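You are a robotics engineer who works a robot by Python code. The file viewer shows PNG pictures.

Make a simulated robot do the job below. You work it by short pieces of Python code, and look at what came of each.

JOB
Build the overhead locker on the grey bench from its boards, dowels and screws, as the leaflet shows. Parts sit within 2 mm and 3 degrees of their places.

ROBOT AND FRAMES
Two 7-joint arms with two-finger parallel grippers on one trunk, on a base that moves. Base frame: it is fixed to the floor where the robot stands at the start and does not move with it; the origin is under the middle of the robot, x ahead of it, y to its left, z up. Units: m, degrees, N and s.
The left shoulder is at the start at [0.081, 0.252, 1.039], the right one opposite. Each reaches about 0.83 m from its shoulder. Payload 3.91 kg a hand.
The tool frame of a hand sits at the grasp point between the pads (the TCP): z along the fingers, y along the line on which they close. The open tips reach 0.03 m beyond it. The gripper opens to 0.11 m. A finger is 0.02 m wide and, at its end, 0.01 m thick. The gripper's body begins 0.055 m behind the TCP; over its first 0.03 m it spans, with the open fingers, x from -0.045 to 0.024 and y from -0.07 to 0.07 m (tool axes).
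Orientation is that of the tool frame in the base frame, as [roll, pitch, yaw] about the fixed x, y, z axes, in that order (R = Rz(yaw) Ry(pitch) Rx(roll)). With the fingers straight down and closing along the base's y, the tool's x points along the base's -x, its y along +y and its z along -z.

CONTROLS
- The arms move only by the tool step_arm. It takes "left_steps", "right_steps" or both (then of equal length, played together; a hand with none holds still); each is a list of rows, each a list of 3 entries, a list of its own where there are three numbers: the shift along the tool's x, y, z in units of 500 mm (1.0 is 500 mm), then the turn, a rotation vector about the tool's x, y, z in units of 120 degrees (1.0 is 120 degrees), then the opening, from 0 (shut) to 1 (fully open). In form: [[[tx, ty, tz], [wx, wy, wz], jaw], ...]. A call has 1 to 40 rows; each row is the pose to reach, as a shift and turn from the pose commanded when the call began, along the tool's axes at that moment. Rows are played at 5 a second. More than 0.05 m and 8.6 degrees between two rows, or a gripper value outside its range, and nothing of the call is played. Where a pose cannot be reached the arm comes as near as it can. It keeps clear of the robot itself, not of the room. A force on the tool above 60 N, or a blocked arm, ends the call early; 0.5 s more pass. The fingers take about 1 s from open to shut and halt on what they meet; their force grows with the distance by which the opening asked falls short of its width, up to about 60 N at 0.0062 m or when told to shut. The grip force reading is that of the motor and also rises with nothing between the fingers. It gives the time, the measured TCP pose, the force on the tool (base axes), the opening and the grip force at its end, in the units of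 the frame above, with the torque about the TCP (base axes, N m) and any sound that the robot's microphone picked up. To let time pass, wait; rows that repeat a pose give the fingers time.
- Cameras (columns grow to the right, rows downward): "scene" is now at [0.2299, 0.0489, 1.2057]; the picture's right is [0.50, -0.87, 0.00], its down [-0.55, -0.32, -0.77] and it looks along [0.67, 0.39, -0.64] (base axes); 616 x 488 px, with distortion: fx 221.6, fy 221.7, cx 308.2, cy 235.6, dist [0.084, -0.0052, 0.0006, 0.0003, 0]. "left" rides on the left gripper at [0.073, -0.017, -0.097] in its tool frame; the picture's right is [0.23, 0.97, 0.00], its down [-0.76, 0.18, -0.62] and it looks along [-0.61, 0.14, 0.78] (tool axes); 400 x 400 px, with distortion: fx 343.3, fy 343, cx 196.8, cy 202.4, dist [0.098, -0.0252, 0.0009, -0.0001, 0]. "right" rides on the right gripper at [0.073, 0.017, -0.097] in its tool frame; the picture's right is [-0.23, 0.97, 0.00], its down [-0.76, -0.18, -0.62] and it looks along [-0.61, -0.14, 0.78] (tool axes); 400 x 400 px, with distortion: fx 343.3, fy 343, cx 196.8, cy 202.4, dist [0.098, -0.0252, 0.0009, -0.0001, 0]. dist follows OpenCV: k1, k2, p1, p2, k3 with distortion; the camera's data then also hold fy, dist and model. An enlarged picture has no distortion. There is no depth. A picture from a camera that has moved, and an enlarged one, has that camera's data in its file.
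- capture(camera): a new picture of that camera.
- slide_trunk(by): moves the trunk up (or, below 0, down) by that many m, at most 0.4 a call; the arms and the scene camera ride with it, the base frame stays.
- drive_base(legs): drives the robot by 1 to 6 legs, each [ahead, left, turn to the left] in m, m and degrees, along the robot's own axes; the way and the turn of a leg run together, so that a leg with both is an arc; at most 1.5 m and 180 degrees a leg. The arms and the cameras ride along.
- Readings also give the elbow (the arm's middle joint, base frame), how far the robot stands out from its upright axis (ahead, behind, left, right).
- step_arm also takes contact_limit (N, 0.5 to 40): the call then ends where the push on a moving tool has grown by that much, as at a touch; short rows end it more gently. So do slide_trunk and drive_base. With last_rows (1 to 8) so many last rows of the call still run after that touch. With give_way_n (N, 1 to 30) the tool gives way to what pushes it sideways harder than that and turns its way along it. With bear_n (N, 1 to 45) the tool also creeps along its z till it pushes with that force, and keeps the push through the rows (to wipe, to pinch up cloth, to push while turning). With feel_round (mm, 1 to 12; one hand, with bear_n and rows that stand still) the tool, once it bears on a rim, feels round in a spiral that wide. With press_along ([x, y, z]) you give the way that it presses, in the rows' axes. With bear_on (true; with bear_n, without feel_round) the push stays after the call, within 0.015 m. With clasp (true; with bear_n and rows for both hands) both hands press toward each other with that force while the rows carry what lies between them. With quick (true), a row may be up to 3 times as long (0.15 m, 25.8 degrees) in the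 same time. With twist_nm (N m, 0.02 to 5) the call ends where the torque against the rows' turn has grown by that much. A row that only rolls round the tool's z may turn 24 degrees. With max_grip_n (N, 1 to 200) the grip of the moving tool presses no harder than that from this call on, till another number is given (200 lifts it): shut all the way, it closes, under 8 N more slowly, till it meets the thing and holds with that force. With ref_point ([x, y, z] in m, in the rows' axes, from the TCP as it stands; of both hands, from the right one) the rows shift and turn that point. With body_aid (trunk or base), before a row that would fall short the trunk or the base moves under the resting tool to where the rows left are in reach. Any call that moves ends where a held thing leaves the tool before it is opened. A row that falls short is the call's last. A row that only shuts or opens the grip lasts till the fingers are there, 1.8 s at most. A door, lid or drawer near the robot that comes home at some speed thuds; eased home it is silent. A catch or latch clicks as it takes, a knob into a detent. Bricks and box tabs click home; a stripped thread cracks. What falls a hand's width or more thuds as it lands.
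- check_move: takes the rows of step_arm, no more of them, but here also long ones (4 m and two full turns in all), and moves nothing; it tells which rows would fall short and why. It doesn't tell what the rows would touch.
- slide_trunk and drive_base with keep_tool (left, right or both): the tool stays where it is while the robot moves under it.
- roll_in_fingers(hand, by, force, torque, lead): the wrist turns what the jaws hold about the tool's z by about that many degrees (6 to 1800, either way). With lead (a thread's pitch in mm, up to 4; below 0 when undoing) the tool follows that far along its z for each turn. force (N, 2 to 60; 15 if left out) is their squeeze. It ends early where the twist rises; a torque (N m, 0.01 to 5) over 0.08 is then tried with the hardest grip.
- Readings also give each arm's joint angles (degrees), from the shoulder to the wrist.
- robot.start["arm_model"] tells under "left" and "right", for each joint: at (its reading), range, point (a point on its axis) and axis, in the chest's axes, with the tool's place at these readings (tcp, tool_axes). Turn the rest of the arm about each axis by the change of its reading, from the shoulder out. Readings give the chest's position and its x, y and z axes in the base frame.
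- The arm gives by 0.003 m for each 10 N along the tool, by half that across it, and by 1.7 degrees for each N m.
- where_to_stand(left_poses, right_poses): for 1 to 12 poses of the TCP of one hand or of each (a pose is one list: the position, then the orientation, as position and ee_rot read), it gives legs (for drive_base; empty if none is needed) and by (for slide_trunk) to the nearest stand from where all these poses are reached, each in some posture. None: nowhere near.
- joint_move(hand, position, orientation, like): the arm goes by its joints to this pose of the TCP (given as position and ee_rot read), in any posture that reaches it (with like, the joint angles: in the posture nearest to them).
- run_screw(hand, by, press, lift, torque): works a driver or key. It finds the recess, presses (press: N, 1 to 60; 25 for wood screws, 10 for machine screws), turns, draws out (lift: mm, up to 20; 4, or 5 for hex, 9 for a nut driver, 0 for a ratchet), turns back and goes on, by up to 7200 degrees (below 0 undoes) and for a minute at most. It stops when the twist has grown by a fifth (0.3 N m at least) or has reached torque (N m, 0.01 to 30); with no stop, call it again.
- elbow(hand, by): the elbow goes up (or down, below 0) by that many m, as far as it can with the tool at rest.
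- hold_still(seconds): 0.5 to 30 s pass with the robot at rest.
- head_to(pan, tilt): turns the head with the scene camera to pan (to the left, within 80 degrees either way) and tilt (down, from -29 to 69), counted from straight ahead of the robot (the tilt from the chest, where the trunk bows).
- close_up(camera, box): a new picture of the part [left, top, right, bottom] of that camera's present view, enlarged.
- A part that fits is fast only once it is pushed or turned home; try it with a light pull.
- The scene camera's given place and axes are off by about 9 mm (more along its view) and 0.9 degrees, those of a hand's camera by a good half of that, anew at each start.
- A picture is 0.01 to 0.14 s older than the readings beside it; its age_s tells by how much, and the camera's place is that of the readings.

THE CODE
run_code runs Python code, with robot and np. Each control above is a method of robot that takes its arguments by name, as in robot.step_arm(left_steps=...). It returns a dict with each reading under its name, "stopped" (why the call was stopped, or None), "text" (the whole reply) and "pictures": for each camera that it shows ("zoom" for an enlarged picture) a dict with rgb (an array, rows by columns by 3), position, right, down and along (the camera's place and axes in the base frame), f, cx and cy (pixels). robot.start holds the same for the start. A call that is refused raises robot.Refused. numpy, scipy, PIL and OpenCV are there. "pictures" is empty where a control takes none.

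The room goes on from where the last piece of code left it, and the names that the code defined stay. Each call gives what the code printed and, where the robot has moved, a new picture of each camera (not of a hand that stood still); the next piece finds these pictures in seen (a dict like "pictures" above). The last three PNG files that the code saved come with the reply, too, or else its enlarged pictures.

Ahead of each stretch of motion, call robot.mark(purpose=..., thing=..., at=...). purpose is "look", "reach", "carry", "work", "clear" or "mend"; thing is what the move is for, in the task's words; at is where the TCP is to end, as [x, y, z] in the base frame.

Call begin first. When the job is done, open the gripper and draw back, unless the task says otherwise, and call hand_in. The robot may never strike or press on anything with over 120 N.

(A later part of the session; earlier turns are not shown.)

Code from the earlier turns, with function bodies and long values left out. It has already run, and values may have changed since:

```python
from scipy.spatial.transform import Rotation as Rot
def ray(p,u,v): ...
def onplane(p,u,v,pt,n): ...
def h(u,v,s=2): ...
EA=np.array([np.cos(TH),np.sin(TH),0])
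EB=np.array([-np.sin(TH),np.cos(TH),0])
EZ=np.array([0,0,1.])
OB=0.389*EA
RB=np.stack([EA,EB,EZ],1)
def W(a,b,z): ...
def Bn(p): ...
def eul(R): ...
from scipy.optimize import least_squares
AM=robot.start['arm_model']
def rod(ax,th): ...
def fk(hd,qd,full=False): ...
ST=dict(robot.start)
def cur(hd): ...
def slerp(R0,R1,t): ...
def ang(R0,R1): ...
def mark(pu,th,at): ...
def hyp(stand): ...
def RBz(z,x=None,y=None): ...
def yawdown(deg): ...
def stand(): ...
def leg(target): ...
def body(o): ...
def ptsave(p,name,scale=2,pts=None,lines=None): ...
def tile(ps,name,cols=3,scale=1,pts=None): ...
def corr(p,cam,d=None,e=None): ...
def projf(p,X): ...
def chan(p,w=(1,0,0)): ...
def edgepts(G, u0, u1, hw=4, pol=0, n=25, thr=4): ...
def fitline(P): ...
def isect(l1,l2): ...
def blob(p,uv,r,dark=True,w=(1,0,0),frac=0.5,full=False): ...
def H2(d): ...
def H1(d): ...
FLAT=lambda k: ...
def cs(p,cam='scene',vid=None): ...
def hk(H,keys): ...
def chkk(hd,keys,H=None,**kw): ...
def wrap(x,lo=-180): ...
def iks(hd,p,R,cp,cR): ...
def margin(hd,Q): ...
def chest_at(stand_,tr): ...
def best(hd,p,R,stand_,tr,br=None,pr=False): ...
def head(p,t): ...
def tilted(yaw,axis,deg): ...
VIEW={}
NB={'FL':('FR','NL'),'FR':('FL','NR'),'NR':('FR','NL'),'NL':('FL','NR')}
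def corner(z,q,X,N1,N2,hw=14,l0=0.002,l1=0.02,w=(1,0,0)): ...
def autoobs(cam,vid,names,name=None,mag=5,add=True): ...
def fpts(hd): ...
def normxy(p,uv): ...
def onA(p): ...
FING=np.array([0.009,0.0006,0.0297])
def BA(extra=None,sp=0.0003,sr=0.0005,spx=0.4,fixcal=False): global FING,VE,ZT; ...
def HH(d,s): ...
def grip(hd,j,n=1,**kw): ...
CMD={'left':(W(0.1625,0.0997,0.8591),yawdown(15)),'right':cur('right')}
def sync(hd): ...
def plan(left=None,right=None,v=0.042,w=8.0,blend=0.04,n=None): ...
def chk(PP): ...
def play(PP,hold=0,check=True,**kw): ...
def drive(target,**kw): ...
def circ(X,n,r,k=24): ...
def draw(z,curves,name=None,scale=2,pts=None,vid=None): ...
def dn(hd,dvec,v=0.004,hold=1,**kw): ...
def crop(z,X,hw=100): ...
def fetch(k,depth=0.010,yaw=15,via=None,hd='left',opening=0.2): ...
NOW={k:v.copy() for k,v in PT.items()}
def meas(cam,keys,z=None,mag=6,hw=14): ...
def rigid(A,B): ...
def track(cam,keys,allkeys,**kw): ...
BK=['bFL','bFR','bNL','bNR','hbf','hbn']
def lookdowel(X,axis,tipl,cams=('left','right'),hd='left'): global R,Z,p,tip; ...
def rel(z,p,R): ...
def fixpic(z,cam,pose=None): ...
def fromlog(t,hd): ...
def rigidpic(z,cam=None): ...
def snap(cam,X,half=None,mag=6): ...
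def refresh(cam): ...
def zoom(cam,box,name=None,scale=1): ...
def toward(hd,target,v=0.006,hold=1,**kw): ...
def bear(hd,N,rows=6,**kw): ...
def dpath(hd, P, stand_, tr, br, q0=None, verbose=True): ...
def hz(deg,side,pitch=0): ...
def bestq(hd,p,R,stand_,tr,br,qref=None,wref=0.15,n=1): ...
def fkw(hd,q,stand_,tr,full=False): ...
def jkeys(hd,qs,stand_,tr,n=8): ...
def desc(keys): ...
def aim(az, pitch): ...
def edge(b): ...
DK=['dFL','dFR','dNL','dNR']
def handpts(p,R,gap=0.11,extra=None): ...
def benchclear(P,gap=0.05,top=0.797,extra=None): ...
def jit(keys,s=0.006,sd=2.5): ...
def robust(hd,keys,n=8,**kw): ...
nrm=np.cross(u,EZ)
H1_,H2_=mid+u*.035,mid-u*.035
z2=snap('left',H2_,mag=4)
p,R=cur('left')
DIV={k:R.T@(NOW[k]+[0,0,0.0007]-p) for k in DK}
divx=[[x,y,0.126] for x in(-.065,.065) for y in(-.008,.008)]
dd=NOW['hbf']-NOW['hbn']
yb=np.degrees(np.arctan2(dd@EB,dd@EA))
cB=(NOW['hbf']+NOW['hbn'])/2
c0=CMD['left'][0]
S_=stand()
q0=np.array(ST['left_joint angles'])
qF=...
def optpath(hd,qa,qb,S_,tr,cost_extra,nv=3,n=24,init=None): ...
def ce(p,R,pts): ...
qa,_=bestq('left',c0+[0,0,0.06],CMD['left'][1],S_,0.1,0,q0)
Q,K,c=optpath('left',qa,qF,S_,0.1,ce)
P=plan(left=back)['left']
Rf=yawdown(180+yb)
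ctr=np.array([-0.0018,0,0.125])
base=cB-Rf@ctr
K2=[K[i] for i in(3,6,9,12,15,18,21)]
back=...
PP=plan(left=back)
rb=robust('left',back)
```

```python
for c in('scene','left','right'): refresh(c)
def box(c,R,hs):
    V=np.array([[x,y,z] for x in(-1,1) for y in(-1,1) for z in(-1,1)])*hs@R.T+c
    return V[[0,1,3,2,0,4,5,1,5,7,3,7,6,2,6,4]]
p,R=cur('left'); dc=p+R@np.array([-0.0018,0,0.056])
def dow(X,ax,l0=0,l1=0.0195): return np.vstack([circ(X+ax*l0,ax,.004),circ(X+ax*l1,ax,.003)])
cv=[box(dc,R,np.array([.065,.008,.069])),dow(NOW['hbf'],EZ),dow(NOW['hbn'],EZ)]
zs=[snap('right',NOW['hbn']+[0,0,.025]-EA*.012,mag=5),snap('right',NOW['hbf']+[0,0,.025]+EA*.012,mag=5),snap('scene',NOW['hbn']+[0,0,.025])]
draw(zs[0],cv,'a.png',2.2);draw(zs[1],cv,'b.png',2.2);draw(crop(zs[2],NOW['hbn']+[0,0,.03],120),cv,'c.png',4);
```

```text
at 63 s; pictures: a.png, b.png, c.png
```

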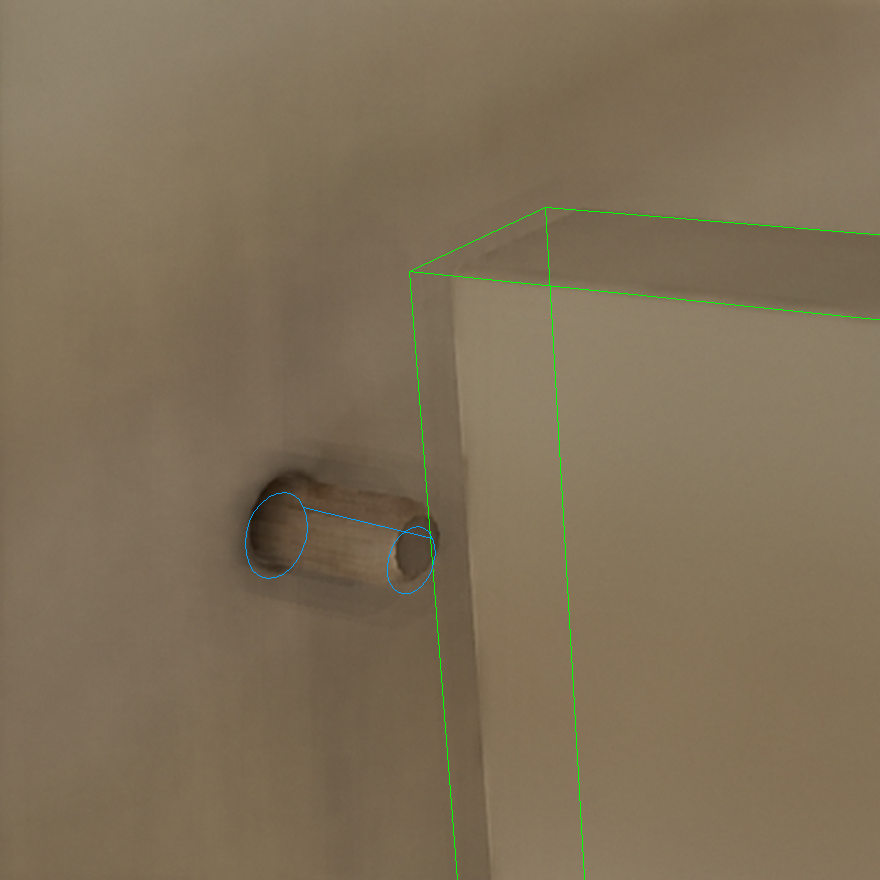

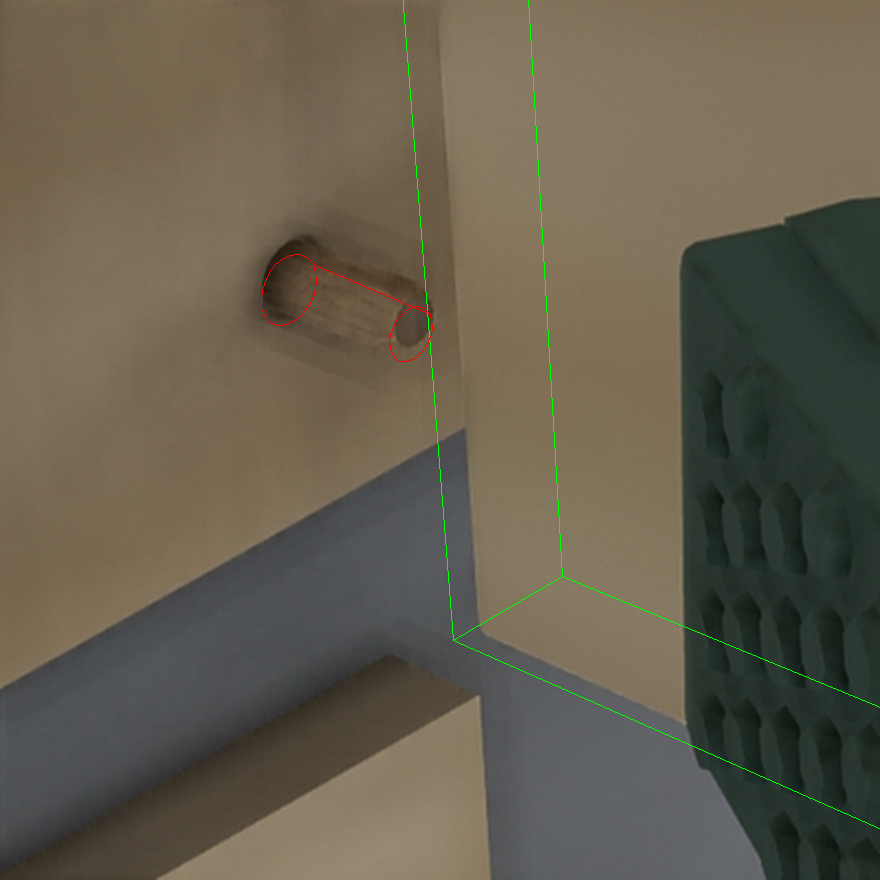

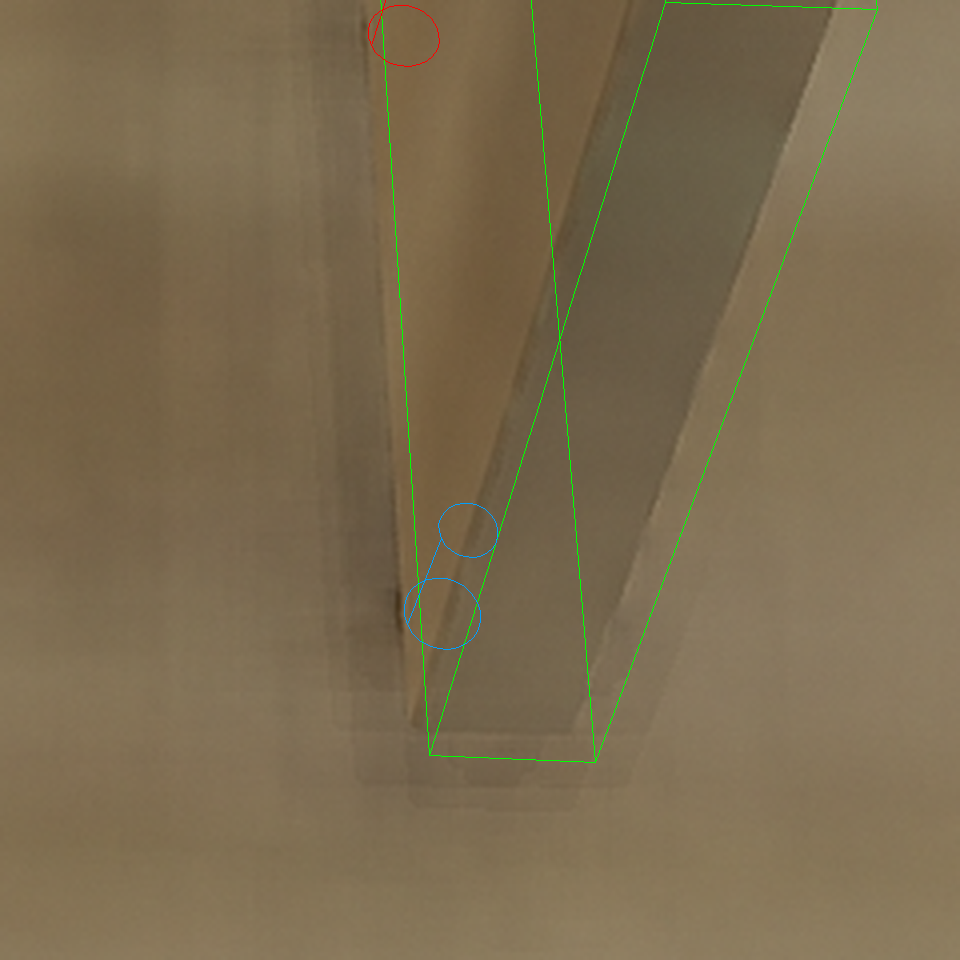

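```python
for cam in('left','right','scene'):
    m=meas(cam,['bFL','bFR','bNL','bNR','hrts','hrtd','hrbs','rNR'],mag=4,hw=24); print(cam,{k:((v-NOW[k])@RB*1e3).round(1)[:2].tolist() for k,v in m.items()})
fp=[p+R@np.array([x*FING[0],y*(0.0077+FING[1]),FING[2]]) for x in(-1,1) for y in(-1,1)]
Vd=lambda x,y,z: dc+R@np.array([x*.065,y*.008,z*.069])
za=snap('scene',Vd(-1,0,-1)+EA*0.02); zb=snap('right',p-[0,0,0.02],mag=2.5); zc=snap('right',Vd(-1,0,-1),mag=4)
draw(za,cv,'a.png',2,pts=fp); 
tile([draw(z,cv,None,2,pts=fp) for z in(zb,zc) if z is not None],'b.png',2)
draw(VIEW['right'],cv,'c.png',2,pts=fp);
```

```text
left {'bNR': [0.8, -2.1]}
right {'bFR': [-1.4, 0.7], 'bNR': [-1.2, 0.7], 'hrts': [-2.4, 1.0], 'hrtd': [-2.9, 0.8], 'hrbs': [-2.4, 0.6], 'rNR': [-2.4, 0.9]}
scene {'bFL': [0.4, 0.4], 'bFR': [0.2, 0.2], 'bNL': [0.1, 0.2], 'bNR': [-0.1, -0.4], 'hrts': [-0.4, 0.5], 'hrtd': [-14.4, 3.2], 'hrbs': [-0.3, 0.5], 'rNR': [-0.7, 0.3]}
at 63 s; pictures: a.png, b.png, c.png
```

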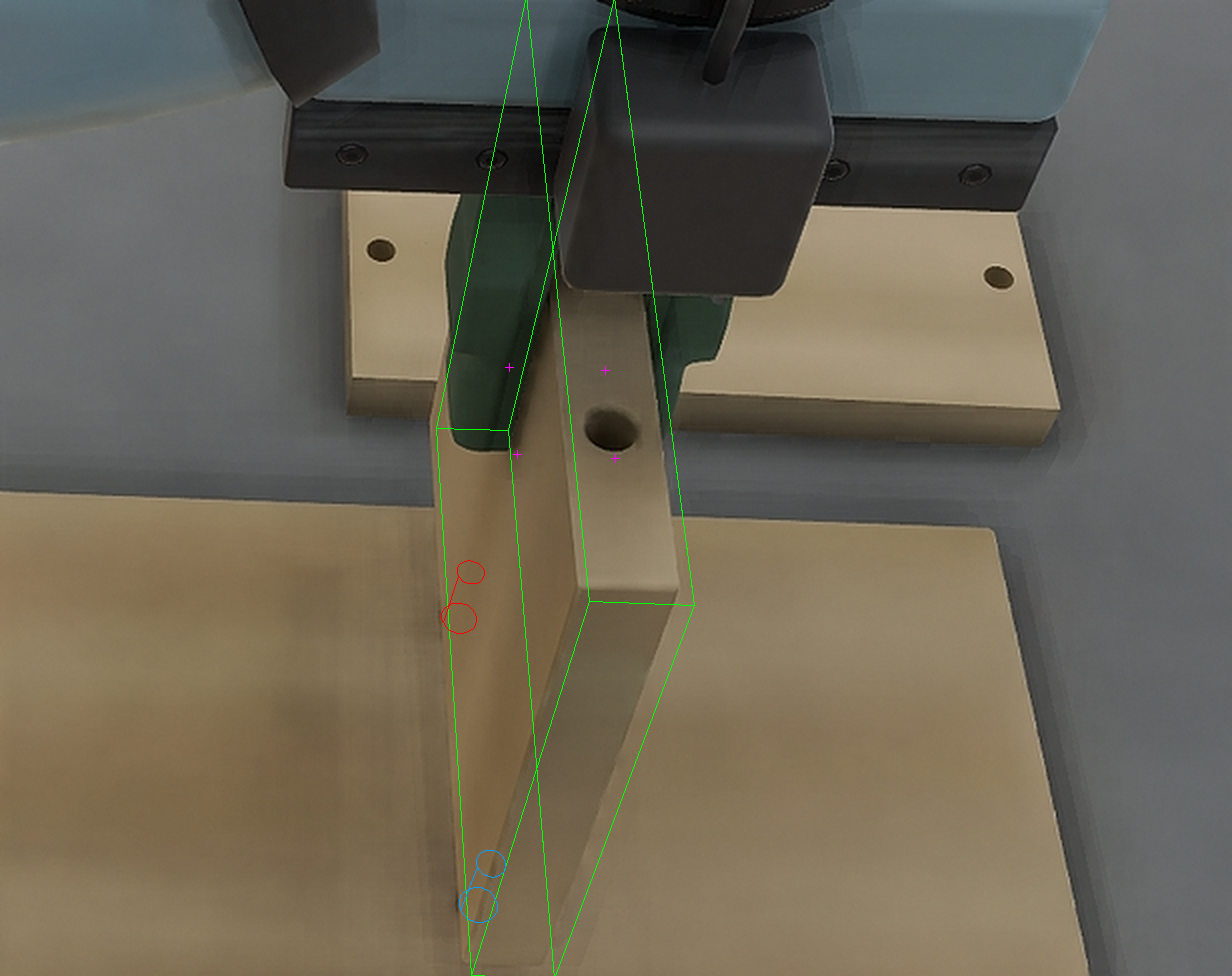

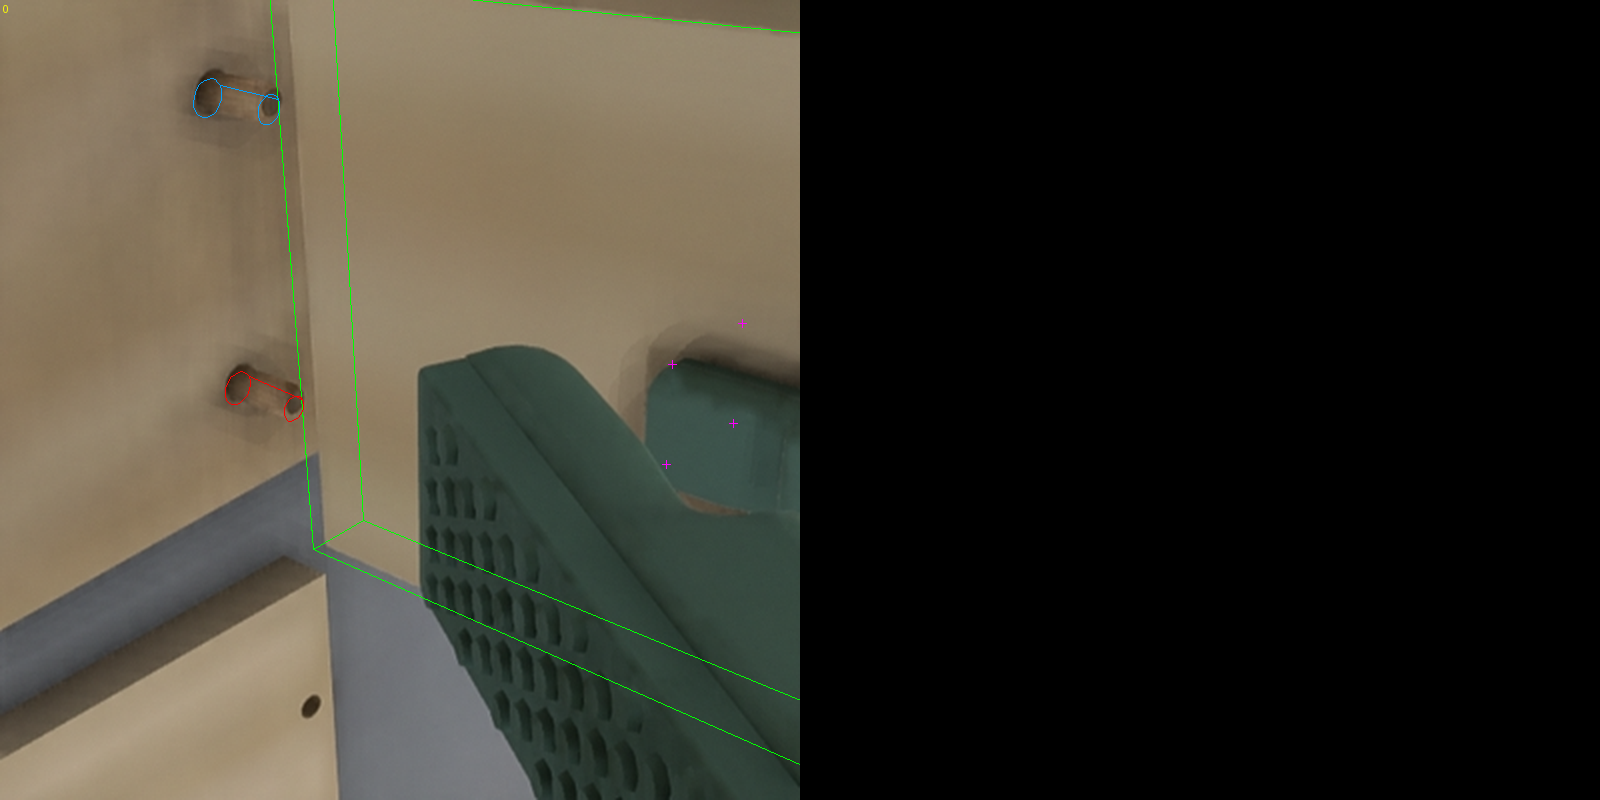

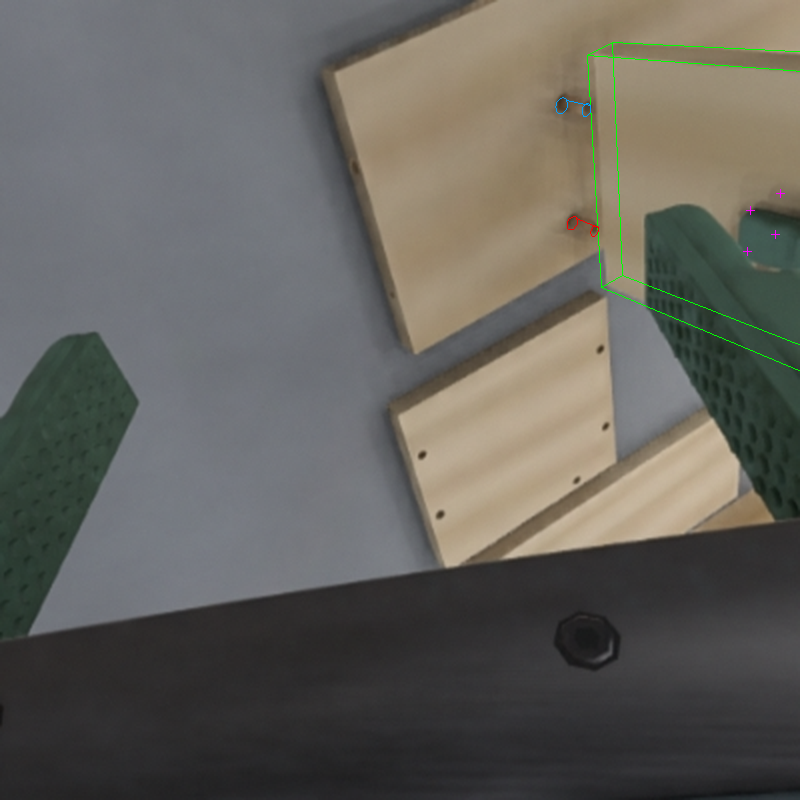

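```python
def fitpose(obs,c0,R0,sp=0.004,sr=0.01,refs=None,sv=(0.001,0.002),pr=True):
    # obs: (pic, group, local point, uv); refs: (pic, group, world point, uv) ; each group gets a small camera error
    refs=refs or []; gs=sorted({o[1] for o in obs})
    def f(x):
        c=c0+x[:3]; R=Rot.from_rotvec(x[3:6]).as_matrix()@R0; r=[]
        for z,g,L,uv in obs:
            i=gs.index(g); q=corr(z,z['cam'],None,x[6+6*i:12+6*i]); r.append((projf(q,c+R@np.array(L))[0]-uv)/0.8)
        for z,g,X,uv in refs:
            i=gs.index(g); q=corr(z,z['cam'],None,x[6+6*i:12+6*i]); r.append((projf(q,X)[0]-uv)/0.6)
        return np.concatenate(r+[x[:3]/sp,x[3:6]/sr,(x[6:].reshape(-1,6)/np.array([sv[0]]*3+[sv[1]]*3)).ravel()])
    s=least_squares(f,np.zeros(6+6*len(gs)),x_scale=1e-3); x=s.x; sd=np.sqrt(np.diag(np.linalg.inv(s.jac.T@s.jac)))
    if pr: print('shift mm',(x[:3]@RB*1e3).round(2),'turn',np.degrees(x[3:6]@RB).round(2),'sd',(sd[:3]*1e3).round(2),np.degrees(sd[3:6]).round(2),'res',s.fun[:2*(len(obs)+len(refs))].round(1))
    return c0+x[:3],Rot.from_rotvec(x[3:6]).as_matrix()@R0
def measuv(cam,keys,mag=5,hw=20):
    out=[]
    for k in keys:
        zz=snap(cam,NOW[k],mag=mag)
        if zz is None: continue
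        m=corner(zz,corr(zz,cam),NOW[k],NOW[k[0]+NB[k[1:]][0]],NOW[k[0]+NB[k[1:]][1]],hw=hw)
        if m is not None: out.append((zz,cam,NOW[k].copy(),m))
    return out
hx,hy,hz_=0.0647,0.0077,0.0687   # tool frame: x=+a, y=-b, z=down
zc_=crop(zs[2],NOW['hbn']+[0,0,.03],120); A=lambda *a:np.array(h(*a))
obs=[(zs[0],'right',(-hx,hy,hz_),A(452,279,2.2)),(zs[1],'right',(hx,hy,hz_),A(481,632,2.2)),
     (zc_,'scene',(-hx,-hy,hz_),A(410,727,4)),(zc_,'scene',(-hx,hy,hz_),A(574,732,4)),
     (za,'scene',(-hx,-hy,-hz_),A(579,587)),(za,'scene',(-hx,hy,-hz_),A(679,591)),(za,'scene',(hx,-hy,hz_),A(430,420)),(za,'scene',(-0.035,0,-0.069),A(611,429))]
refs=[(zs[0],'right',NOW['hbn']+[0,0,.0195],A(416,548,2.2)),(zs[1],'right',NOW['hbf']+[0,0,.0195],A(411,325,2.2))]+measuv('right',['bFR','bNR'])+measuv('scene',['bFL','bFR','bNL','bNR'])
c_,R_=fitpose(obs,dc,R,refs=refs)
for sx,k in((-1,'hbn'),(1,'hbf')): print(k,((c_+R_@np.array([sx*.035,0,.069]))-NOW[k])@RB*1e3)
print(eul(RB.T@R_))
ptsave(zc_,'a.png',1)
```

```text
shift mm [2.01 2.35 0.97] turn [0.04 0.08 0.05] sd [0.17 0.24 0.27] [0.11 0.1  0.11] res [-1.3 -1.7  0.3  2.   0.3  0.4 -0.9  0.8 -0.3 -0.5  0.3 -0.8 -1.2 -0.7  0.  -0.2 -0.5 -0.1  1.6 -1.2 -1.9  0.1  1.3  1.1  0.9  0.5  1.1  0.3  0.3  0.2 -0.7
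  0.1]
hbn [ 1.7679  1.8708 33.2641]
hbf [ 1.6952  1.9353 33.0348]
[179.8427   0.1829   1.5454]
at 63 s; pictures: a.png
```

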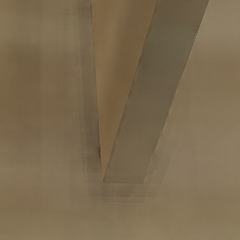

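```python
p_h=cur('left')[0].copy(); seat=p_h-(0.00175*EA+0.0019*EB+0.0331*EZ)
mark('work','divider',seat)
c0=CMD['left'][0]; d=seat-p_h
o=play(plan(left=[(c0+[d[0],d[1],-0.007],None,0,0.003),(c0+[d[0],d[1],-0.020],None,0)],v=0.005),hold=1,contact_limit=15,check=False)
print('to go',((cur('left')[0]-seat)@RB*1e3).round(1))
```

```text
t 64.5 stopped: None
left B [ 0.1908 -0.4679  0.9362] rpyB [-179.7   -0.1    1.4] F [0.4 2.1 2.8] T [ 0.2  -0.08 -0.03] gap 0.0154 gf 59.7 q [105.5, -0.2, -78.4, 82.2, 77.0, -99.9, -98.5] elb [ 0.111 -0.175  1.082]
left joints allow a turn about the tool's z of: [70.0, -270.0]
 err mm [-0.3  1.2  3. ] deg [ 0.3  -0.09 -0.09]
to go [-0.4  1.2 16.9]
at 65 s; pictures: scene, left
```

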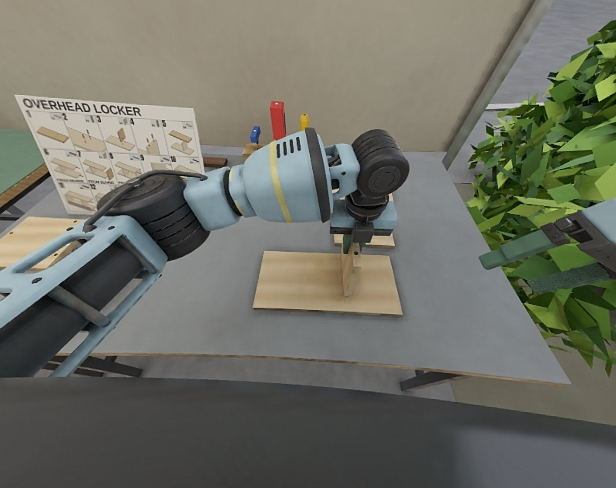

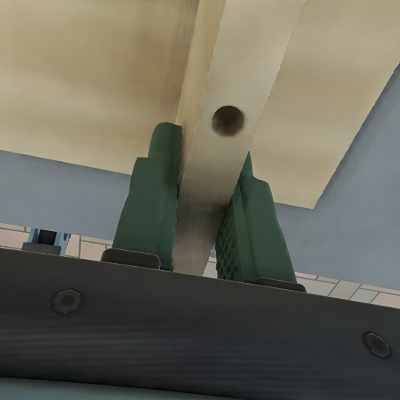

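```python
for c in('scene','left','right'): refresh(c)
cs_=cB+[0,0,0.069+0.0169]; Rs_=yawdown(180+yb)
cv=[box(cs_,Rs_,np.array([.065,.008,.069])),dow(NOW['hbf'],EZ),dow(NOW['hbn'],EZ)]
zs=[snap('right',NOW['hbn']+[0,0,.015]-EA*.012,mag=5),snap('right',NOW['hbf']+[0,0,.015]+EA*.012,mag=5),snap('scene',NOW['hbn']+[0,0,.05])]
tile([draw(zs[0],cv,None,2),draw(zs[1],cv,None,2)],'a.png',2);draw(zs[2],cv,'c.png',2);
print({k:((v-NOW[k])@RB*1e3).round(1)[:2].tolist() for k,v in meas('scene',['bFL','bFR','bNL','bNR']).items()})
```

```text
{'bFL': [0.3, 0.2], 'bFR': [0.0, -0.1], 'bNL': [-0.2, -0.1], 'bNR': [-0.1, -0.5]}
at 65 s; pictures: a.png, c.png
```

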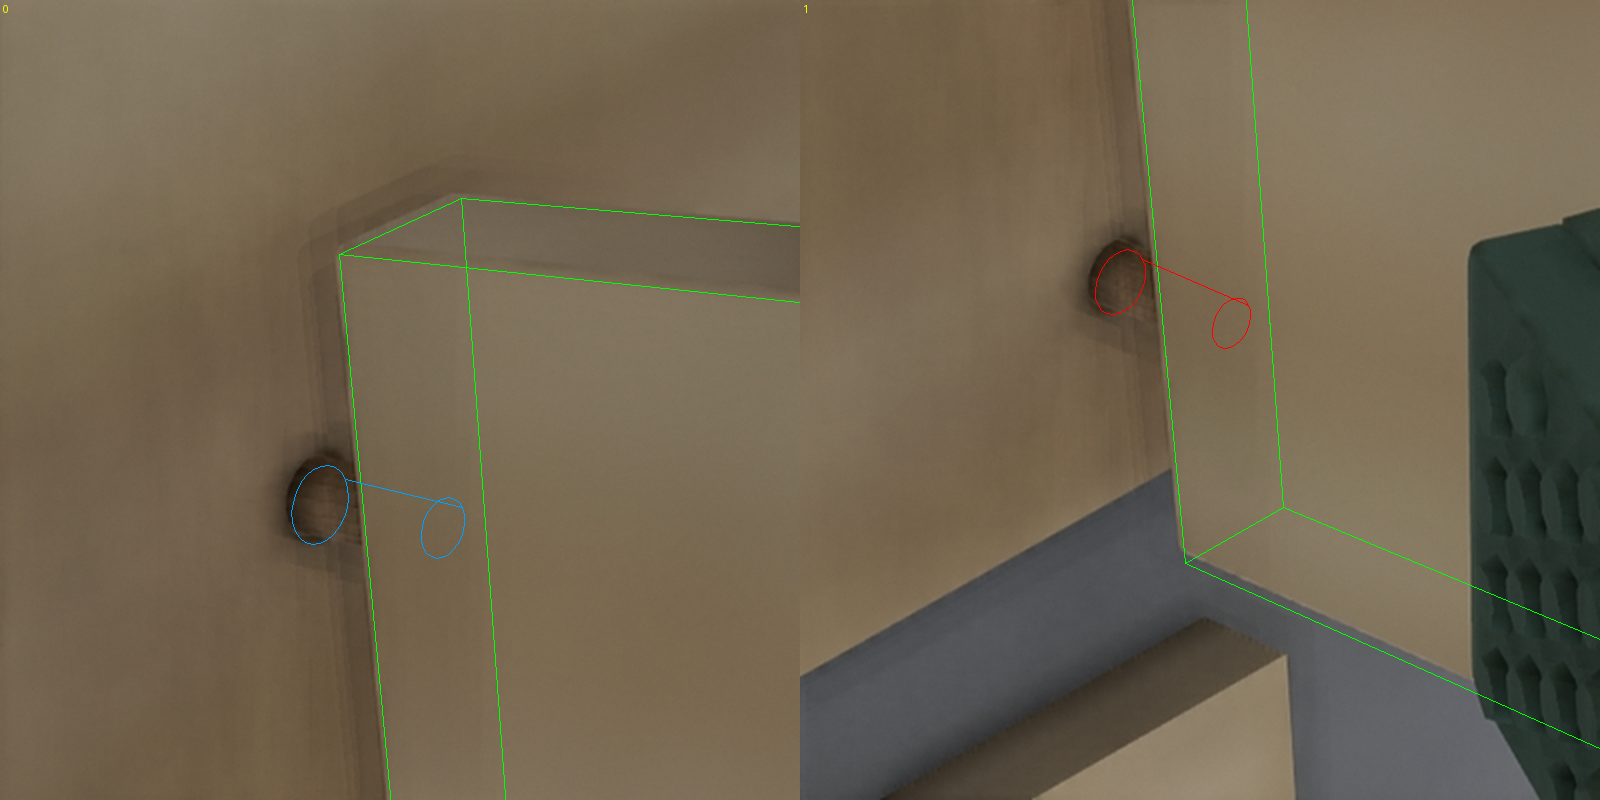

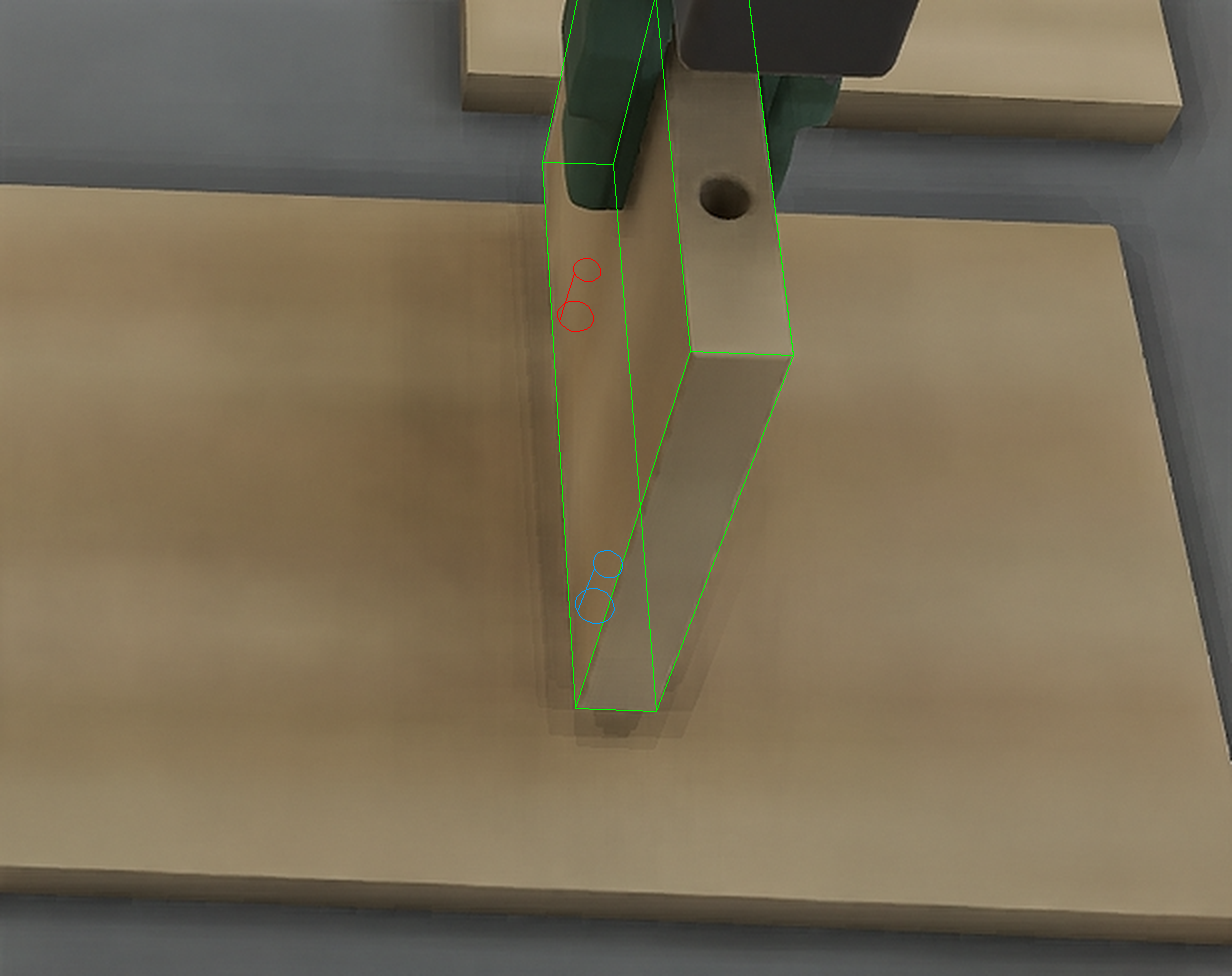

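```python
CMD['left']=(CMD['left'][0],CMD['left'][1])
o=bear('left',25,6); print('to go',((cur('left')[0]-seat)@RB*1e3).round(1))
if cur('left')[0][2]-seat[2]<0.015:
    o=bear('left',44,8); print('to go',((cur('left')[0]-seat)@RB*1e3).round(1))
```

```text
t 65.9 stopped: None
left B [ 0.1917 -0.4677  0.9321] rpyB [-179.9   -0.2    1.6] F [ 2.2  2.7 21.2] T [ 0.24  0.03 -0.03] gap 0.0154 gf 60.1 q [105.1, -0.1, -78.6, 82.0, 76.6, -99.5, -98.8] elb [ 0.109 -0.175  1.074]
left joints allow a turn about the tool's z of: [70.0, -270.0]
to go [ 0.5  1.4 12.8]
t 67.9 stopped: None
left B [ 0.1902 -0.4674  0.9269] rpyB [-179.9   -0.2    1.6] F [ 1.7  5.8 42.6] T [0.31 0.24 0.  ] gap 0.0154 gf 59.8 q [104.6, -0.3, -78.7, 81.5, 76.2, -99.2, -99.2] elb [ 0.106 -0.176  1.074]
left joints allow a turn about the tool's z of: [70.0, -280.0]
to go [-1.   1.7  7.6]
at 68 s; pictures: scene, left
```

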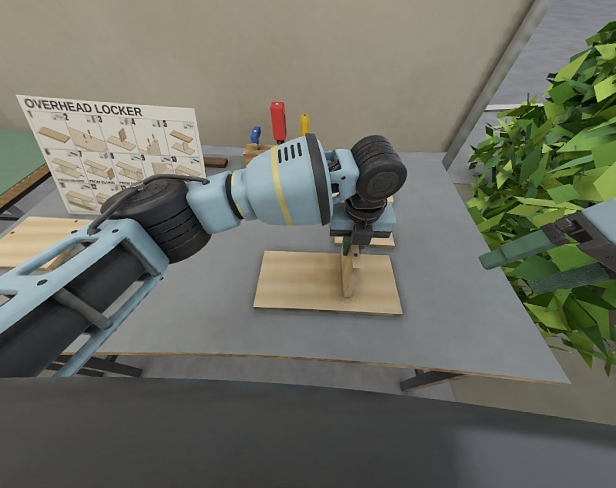

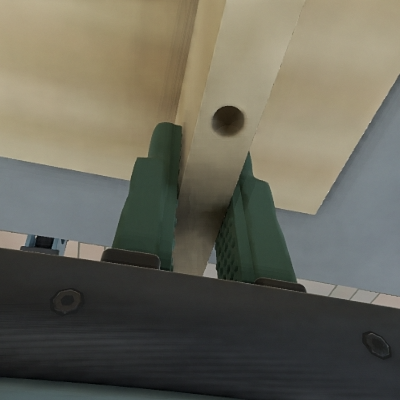

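```python
o=bear('left',45,10); print('to go',((cur('left')[0]-seat)@RB*1e3).round(1)); print(o['left_mean force'])
```

```text
t 70.1 stopped: None
left B [ 0.1902 -0.4672  0.9265] rpyB [180.   -0.3   1.6] F [ 2.1  4.3 42.5] T [0.35 0.17 0.01] gap 0.0154 gf 60.4 q [104.5, -0.1, -78.8, 81.7, 76.0, -99.1, -99.1] elb [ 0.112 -0.173  1.073]
left joints allow a turn about the tool's z of: [70.0, -280.0]
to go [-1.   1.9  7.2]
[-2.41, 5.9, 42.92]
at 70 s; pictures: scene
```

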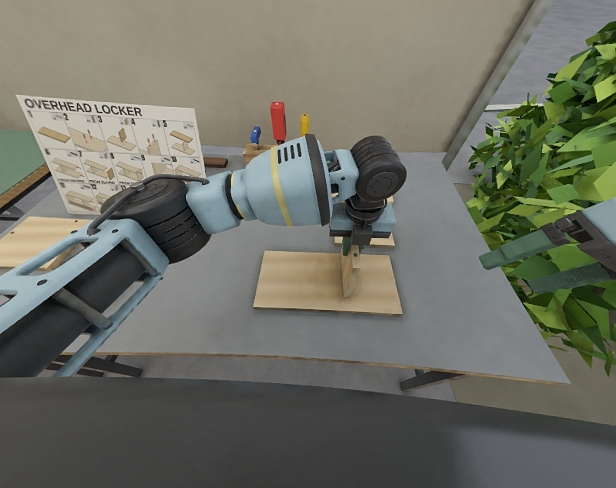

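```python
q=corr(z2,'left'); n_=-nrm if nrm@EA>0 else nrm
hc=onplane(q,*h(386,297),H2_,n_); o_,r_=ray(q,*h(365,281)); t_=r_-n_*(r_@n_); t_/=np.linalg.norm(t_)
print('edge hole depth',(hc-onplane(q,*h(365,281),hc+t_*0.004,t_))@n_)
for c in('scene','left','right'): refresh(c)
cs_=cB+[0,0,0.069+0.0072]
cv=[box(cs_,Rs_,np.array([.065,.008,.069])),dow(NOW['hbf'],EZ),dow(NOW['hbn'],EZ)]
zs=[snap('right',NOW['hbn']+[0,0,.015]-EA*.012,mag=5),snap('right',NOW['hbf']+[0,0,.015]+EA*.012,mag=5),snap('scene',NOW['hbn']+[0,0,.05])]
tile([draw(zs[0],cv,None,2),draw(zs[1],cv,None,2)],'a.png',2);draw(zs[2],cv,'c.png',2);
```

```text
edge hole depth 0.021196552820763548
at 70 s; pictures: a.png, c.png
```

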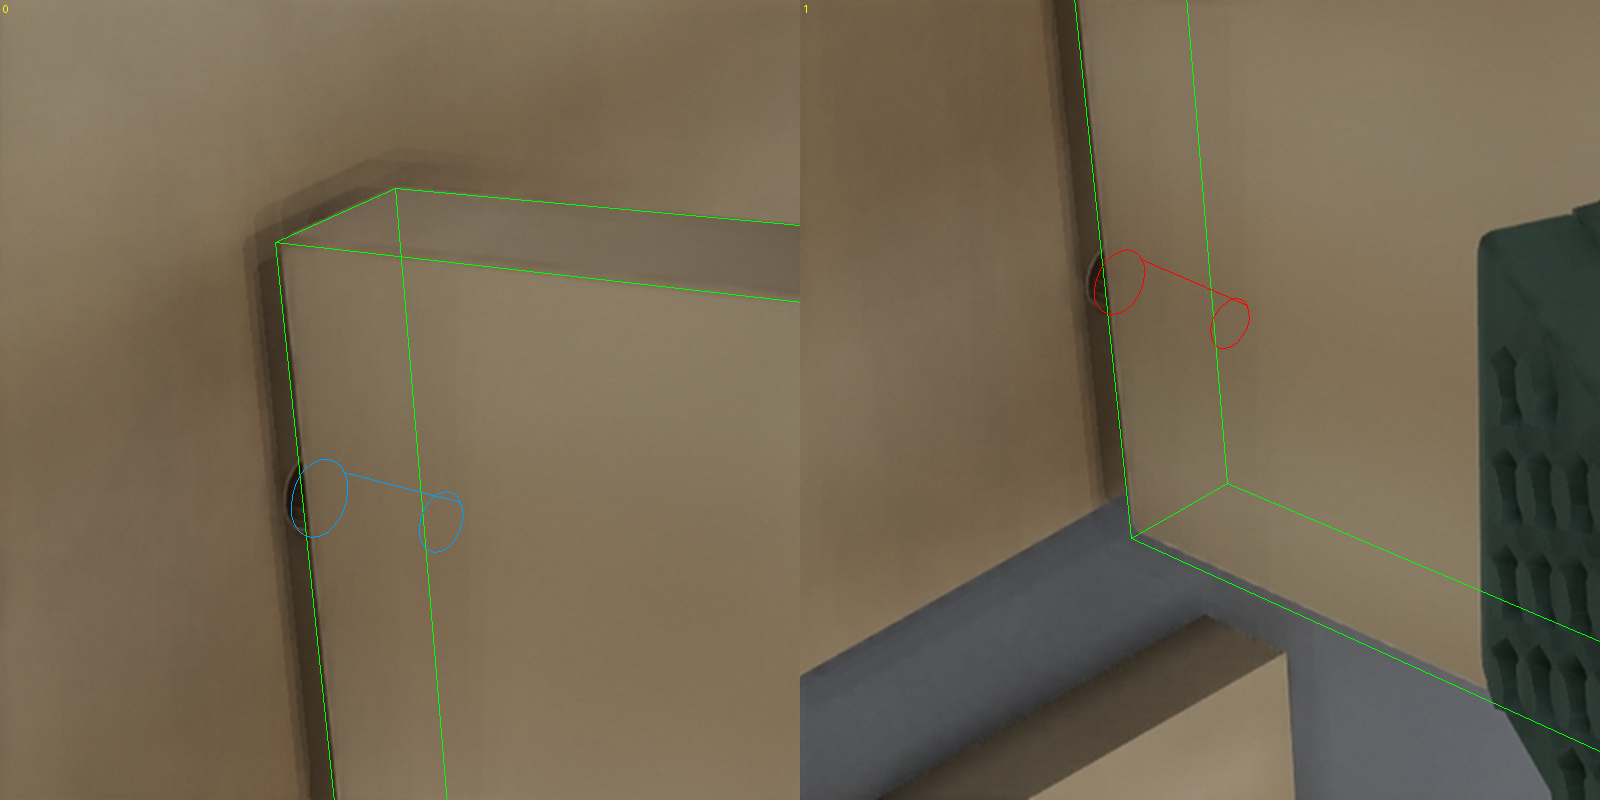

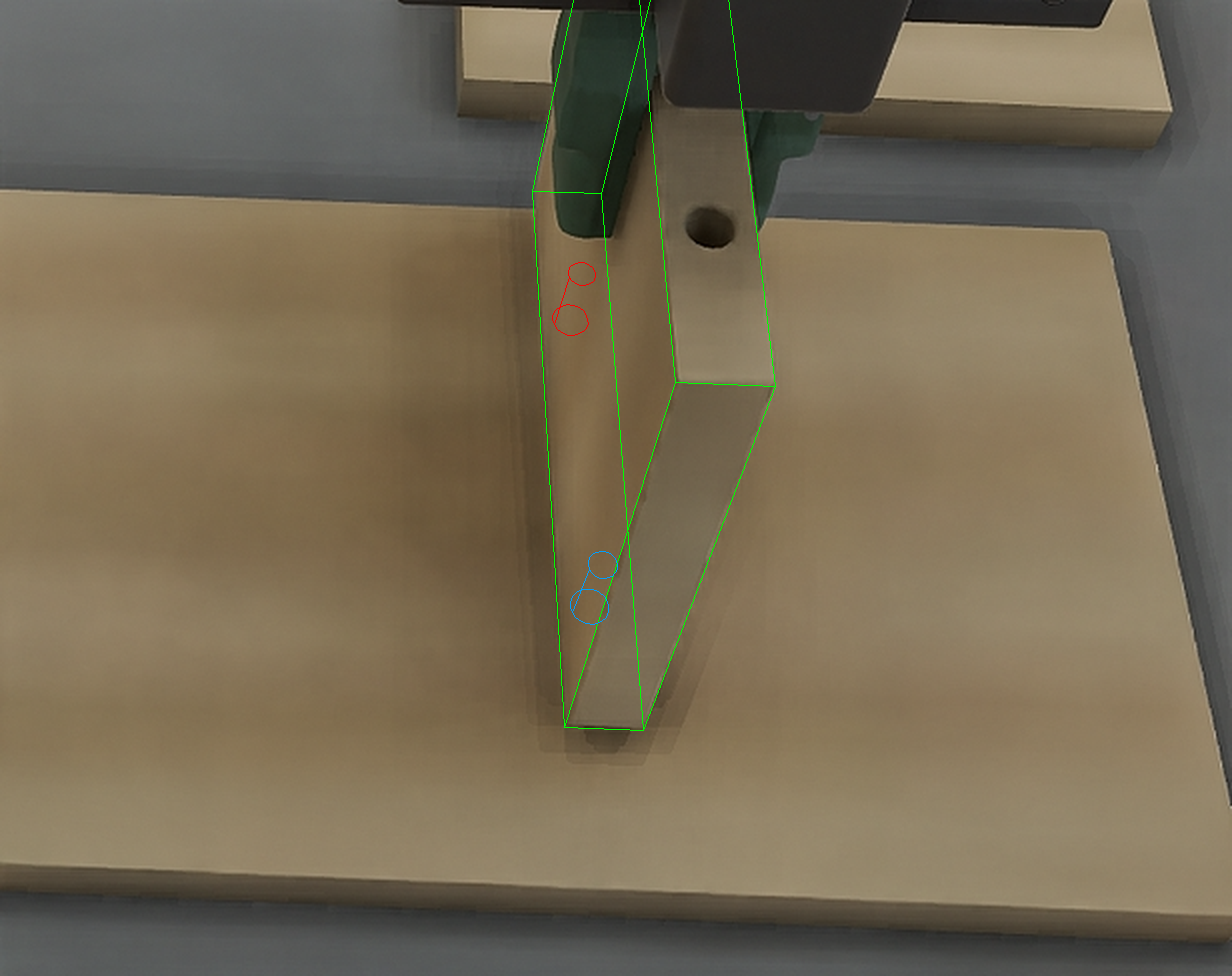

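```python
def togo(hd='left'): print('to go',((cur(hd)[0]-seat)@RB*1e3).round(1))
o=dn('left',[0,0,-0.004],v=0.002,hold=2); togo()
F=o['left_contact_force'][2]
if F<53:
    o=dn('left',[0,0,-min(0.012,(56-F)/2600)],v=0.002,hold=2); togo()
```

```text
t 71.4 stopped: None
left B [ 0.192  -0.4678  0.9256] rpyB [180.   -0.7   1.5] F [ 1.4  7.8 45.7] T [ 0.37  0.01 -0.03] gap 0.0154 gf 59.9 q [104.4, -0.2, -79.0, 81.7, 75.6, -99.0, -99.1] elb [ 0.108 -0.175  1.073]
left joints allow a turn about the tool's z of: [70.0, -280.0]
 err mm [ 1.8 -0.5 18.4] deg [ 0.02 -0.7   0.01]
to go [0.8 1.3 6.3]
t 72.3 stopped: None
left B [ 0.1915 -0.4673  0.9196] rpyB [180.   -0.8   1.5] F [ 0.9  7.8 44.4] T [ 0.37  0.03 -0.02] gap 0.0153 gf 60.0 q [104.0, -0.2, -79.3, 81.7, 75.2, -98.5, -99.2] elb [ 0.104 -0.176  1.072]
left joints allow a turn about the tool's z of: [70.0, -280.0]
 err mm [ 1.3 -0.  16.4] deg [ 0.02 -0.8   0.01]
to go [0.3 1.8 0.3]
at 72 s; pictures: scene, left
```

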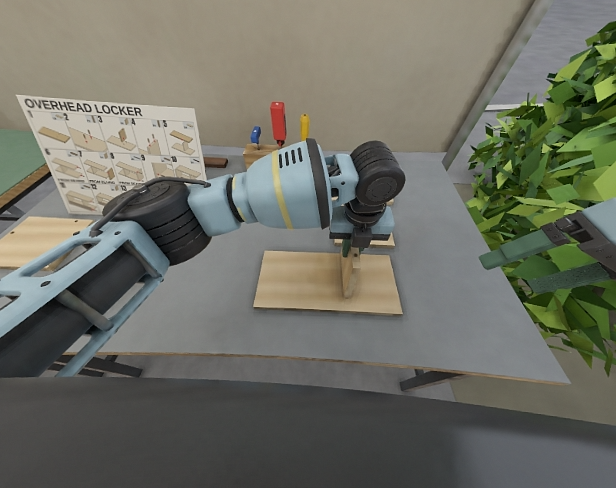

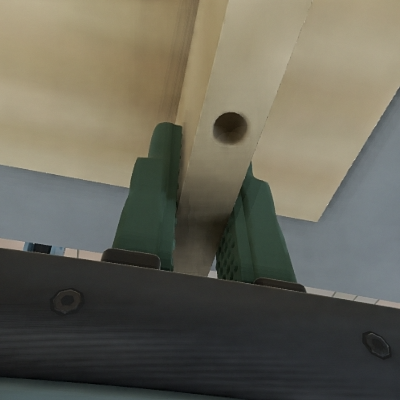

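```python
def lookdiv(gap):
    global zs
    for c in('scene','left','right'): refresh(c)
    cs_=(NOW['hbf']+NOW['hbn'])/2+[0,0,0.069+gap]
    cv=[box(cs_,Rs_,np.array([.065,.008,.069])),dow(NOW['hbf'],EZ),dow(NOW['hbn'],EZ)]
    zs=[snap('right',NOW['hbn']+[0,0,.015]-EA*.012,mag=5),snap('right',NOW['hbf']+[0,0,.015]+EA*.012,mag=5),snap('scene',NOW['hbn']+[0,0,.05])]
    tile([draw(zs[0],cv,None,2),draw(zs[1],cv,None,2)],'a.png',2);draw(zs[2],cv,'c.png',2)
refresh('scene'); track('scene',['bFL','bFR','bNL','bNR'],BK); lookdiv(0.005)
```

```text
['bFL', 'bFR', 'bNL', 'bNR'] turn -0.01 shift [-0.  -0.3  0. ] res 0.45
at 72 s; pictures: a.png, c.png
```

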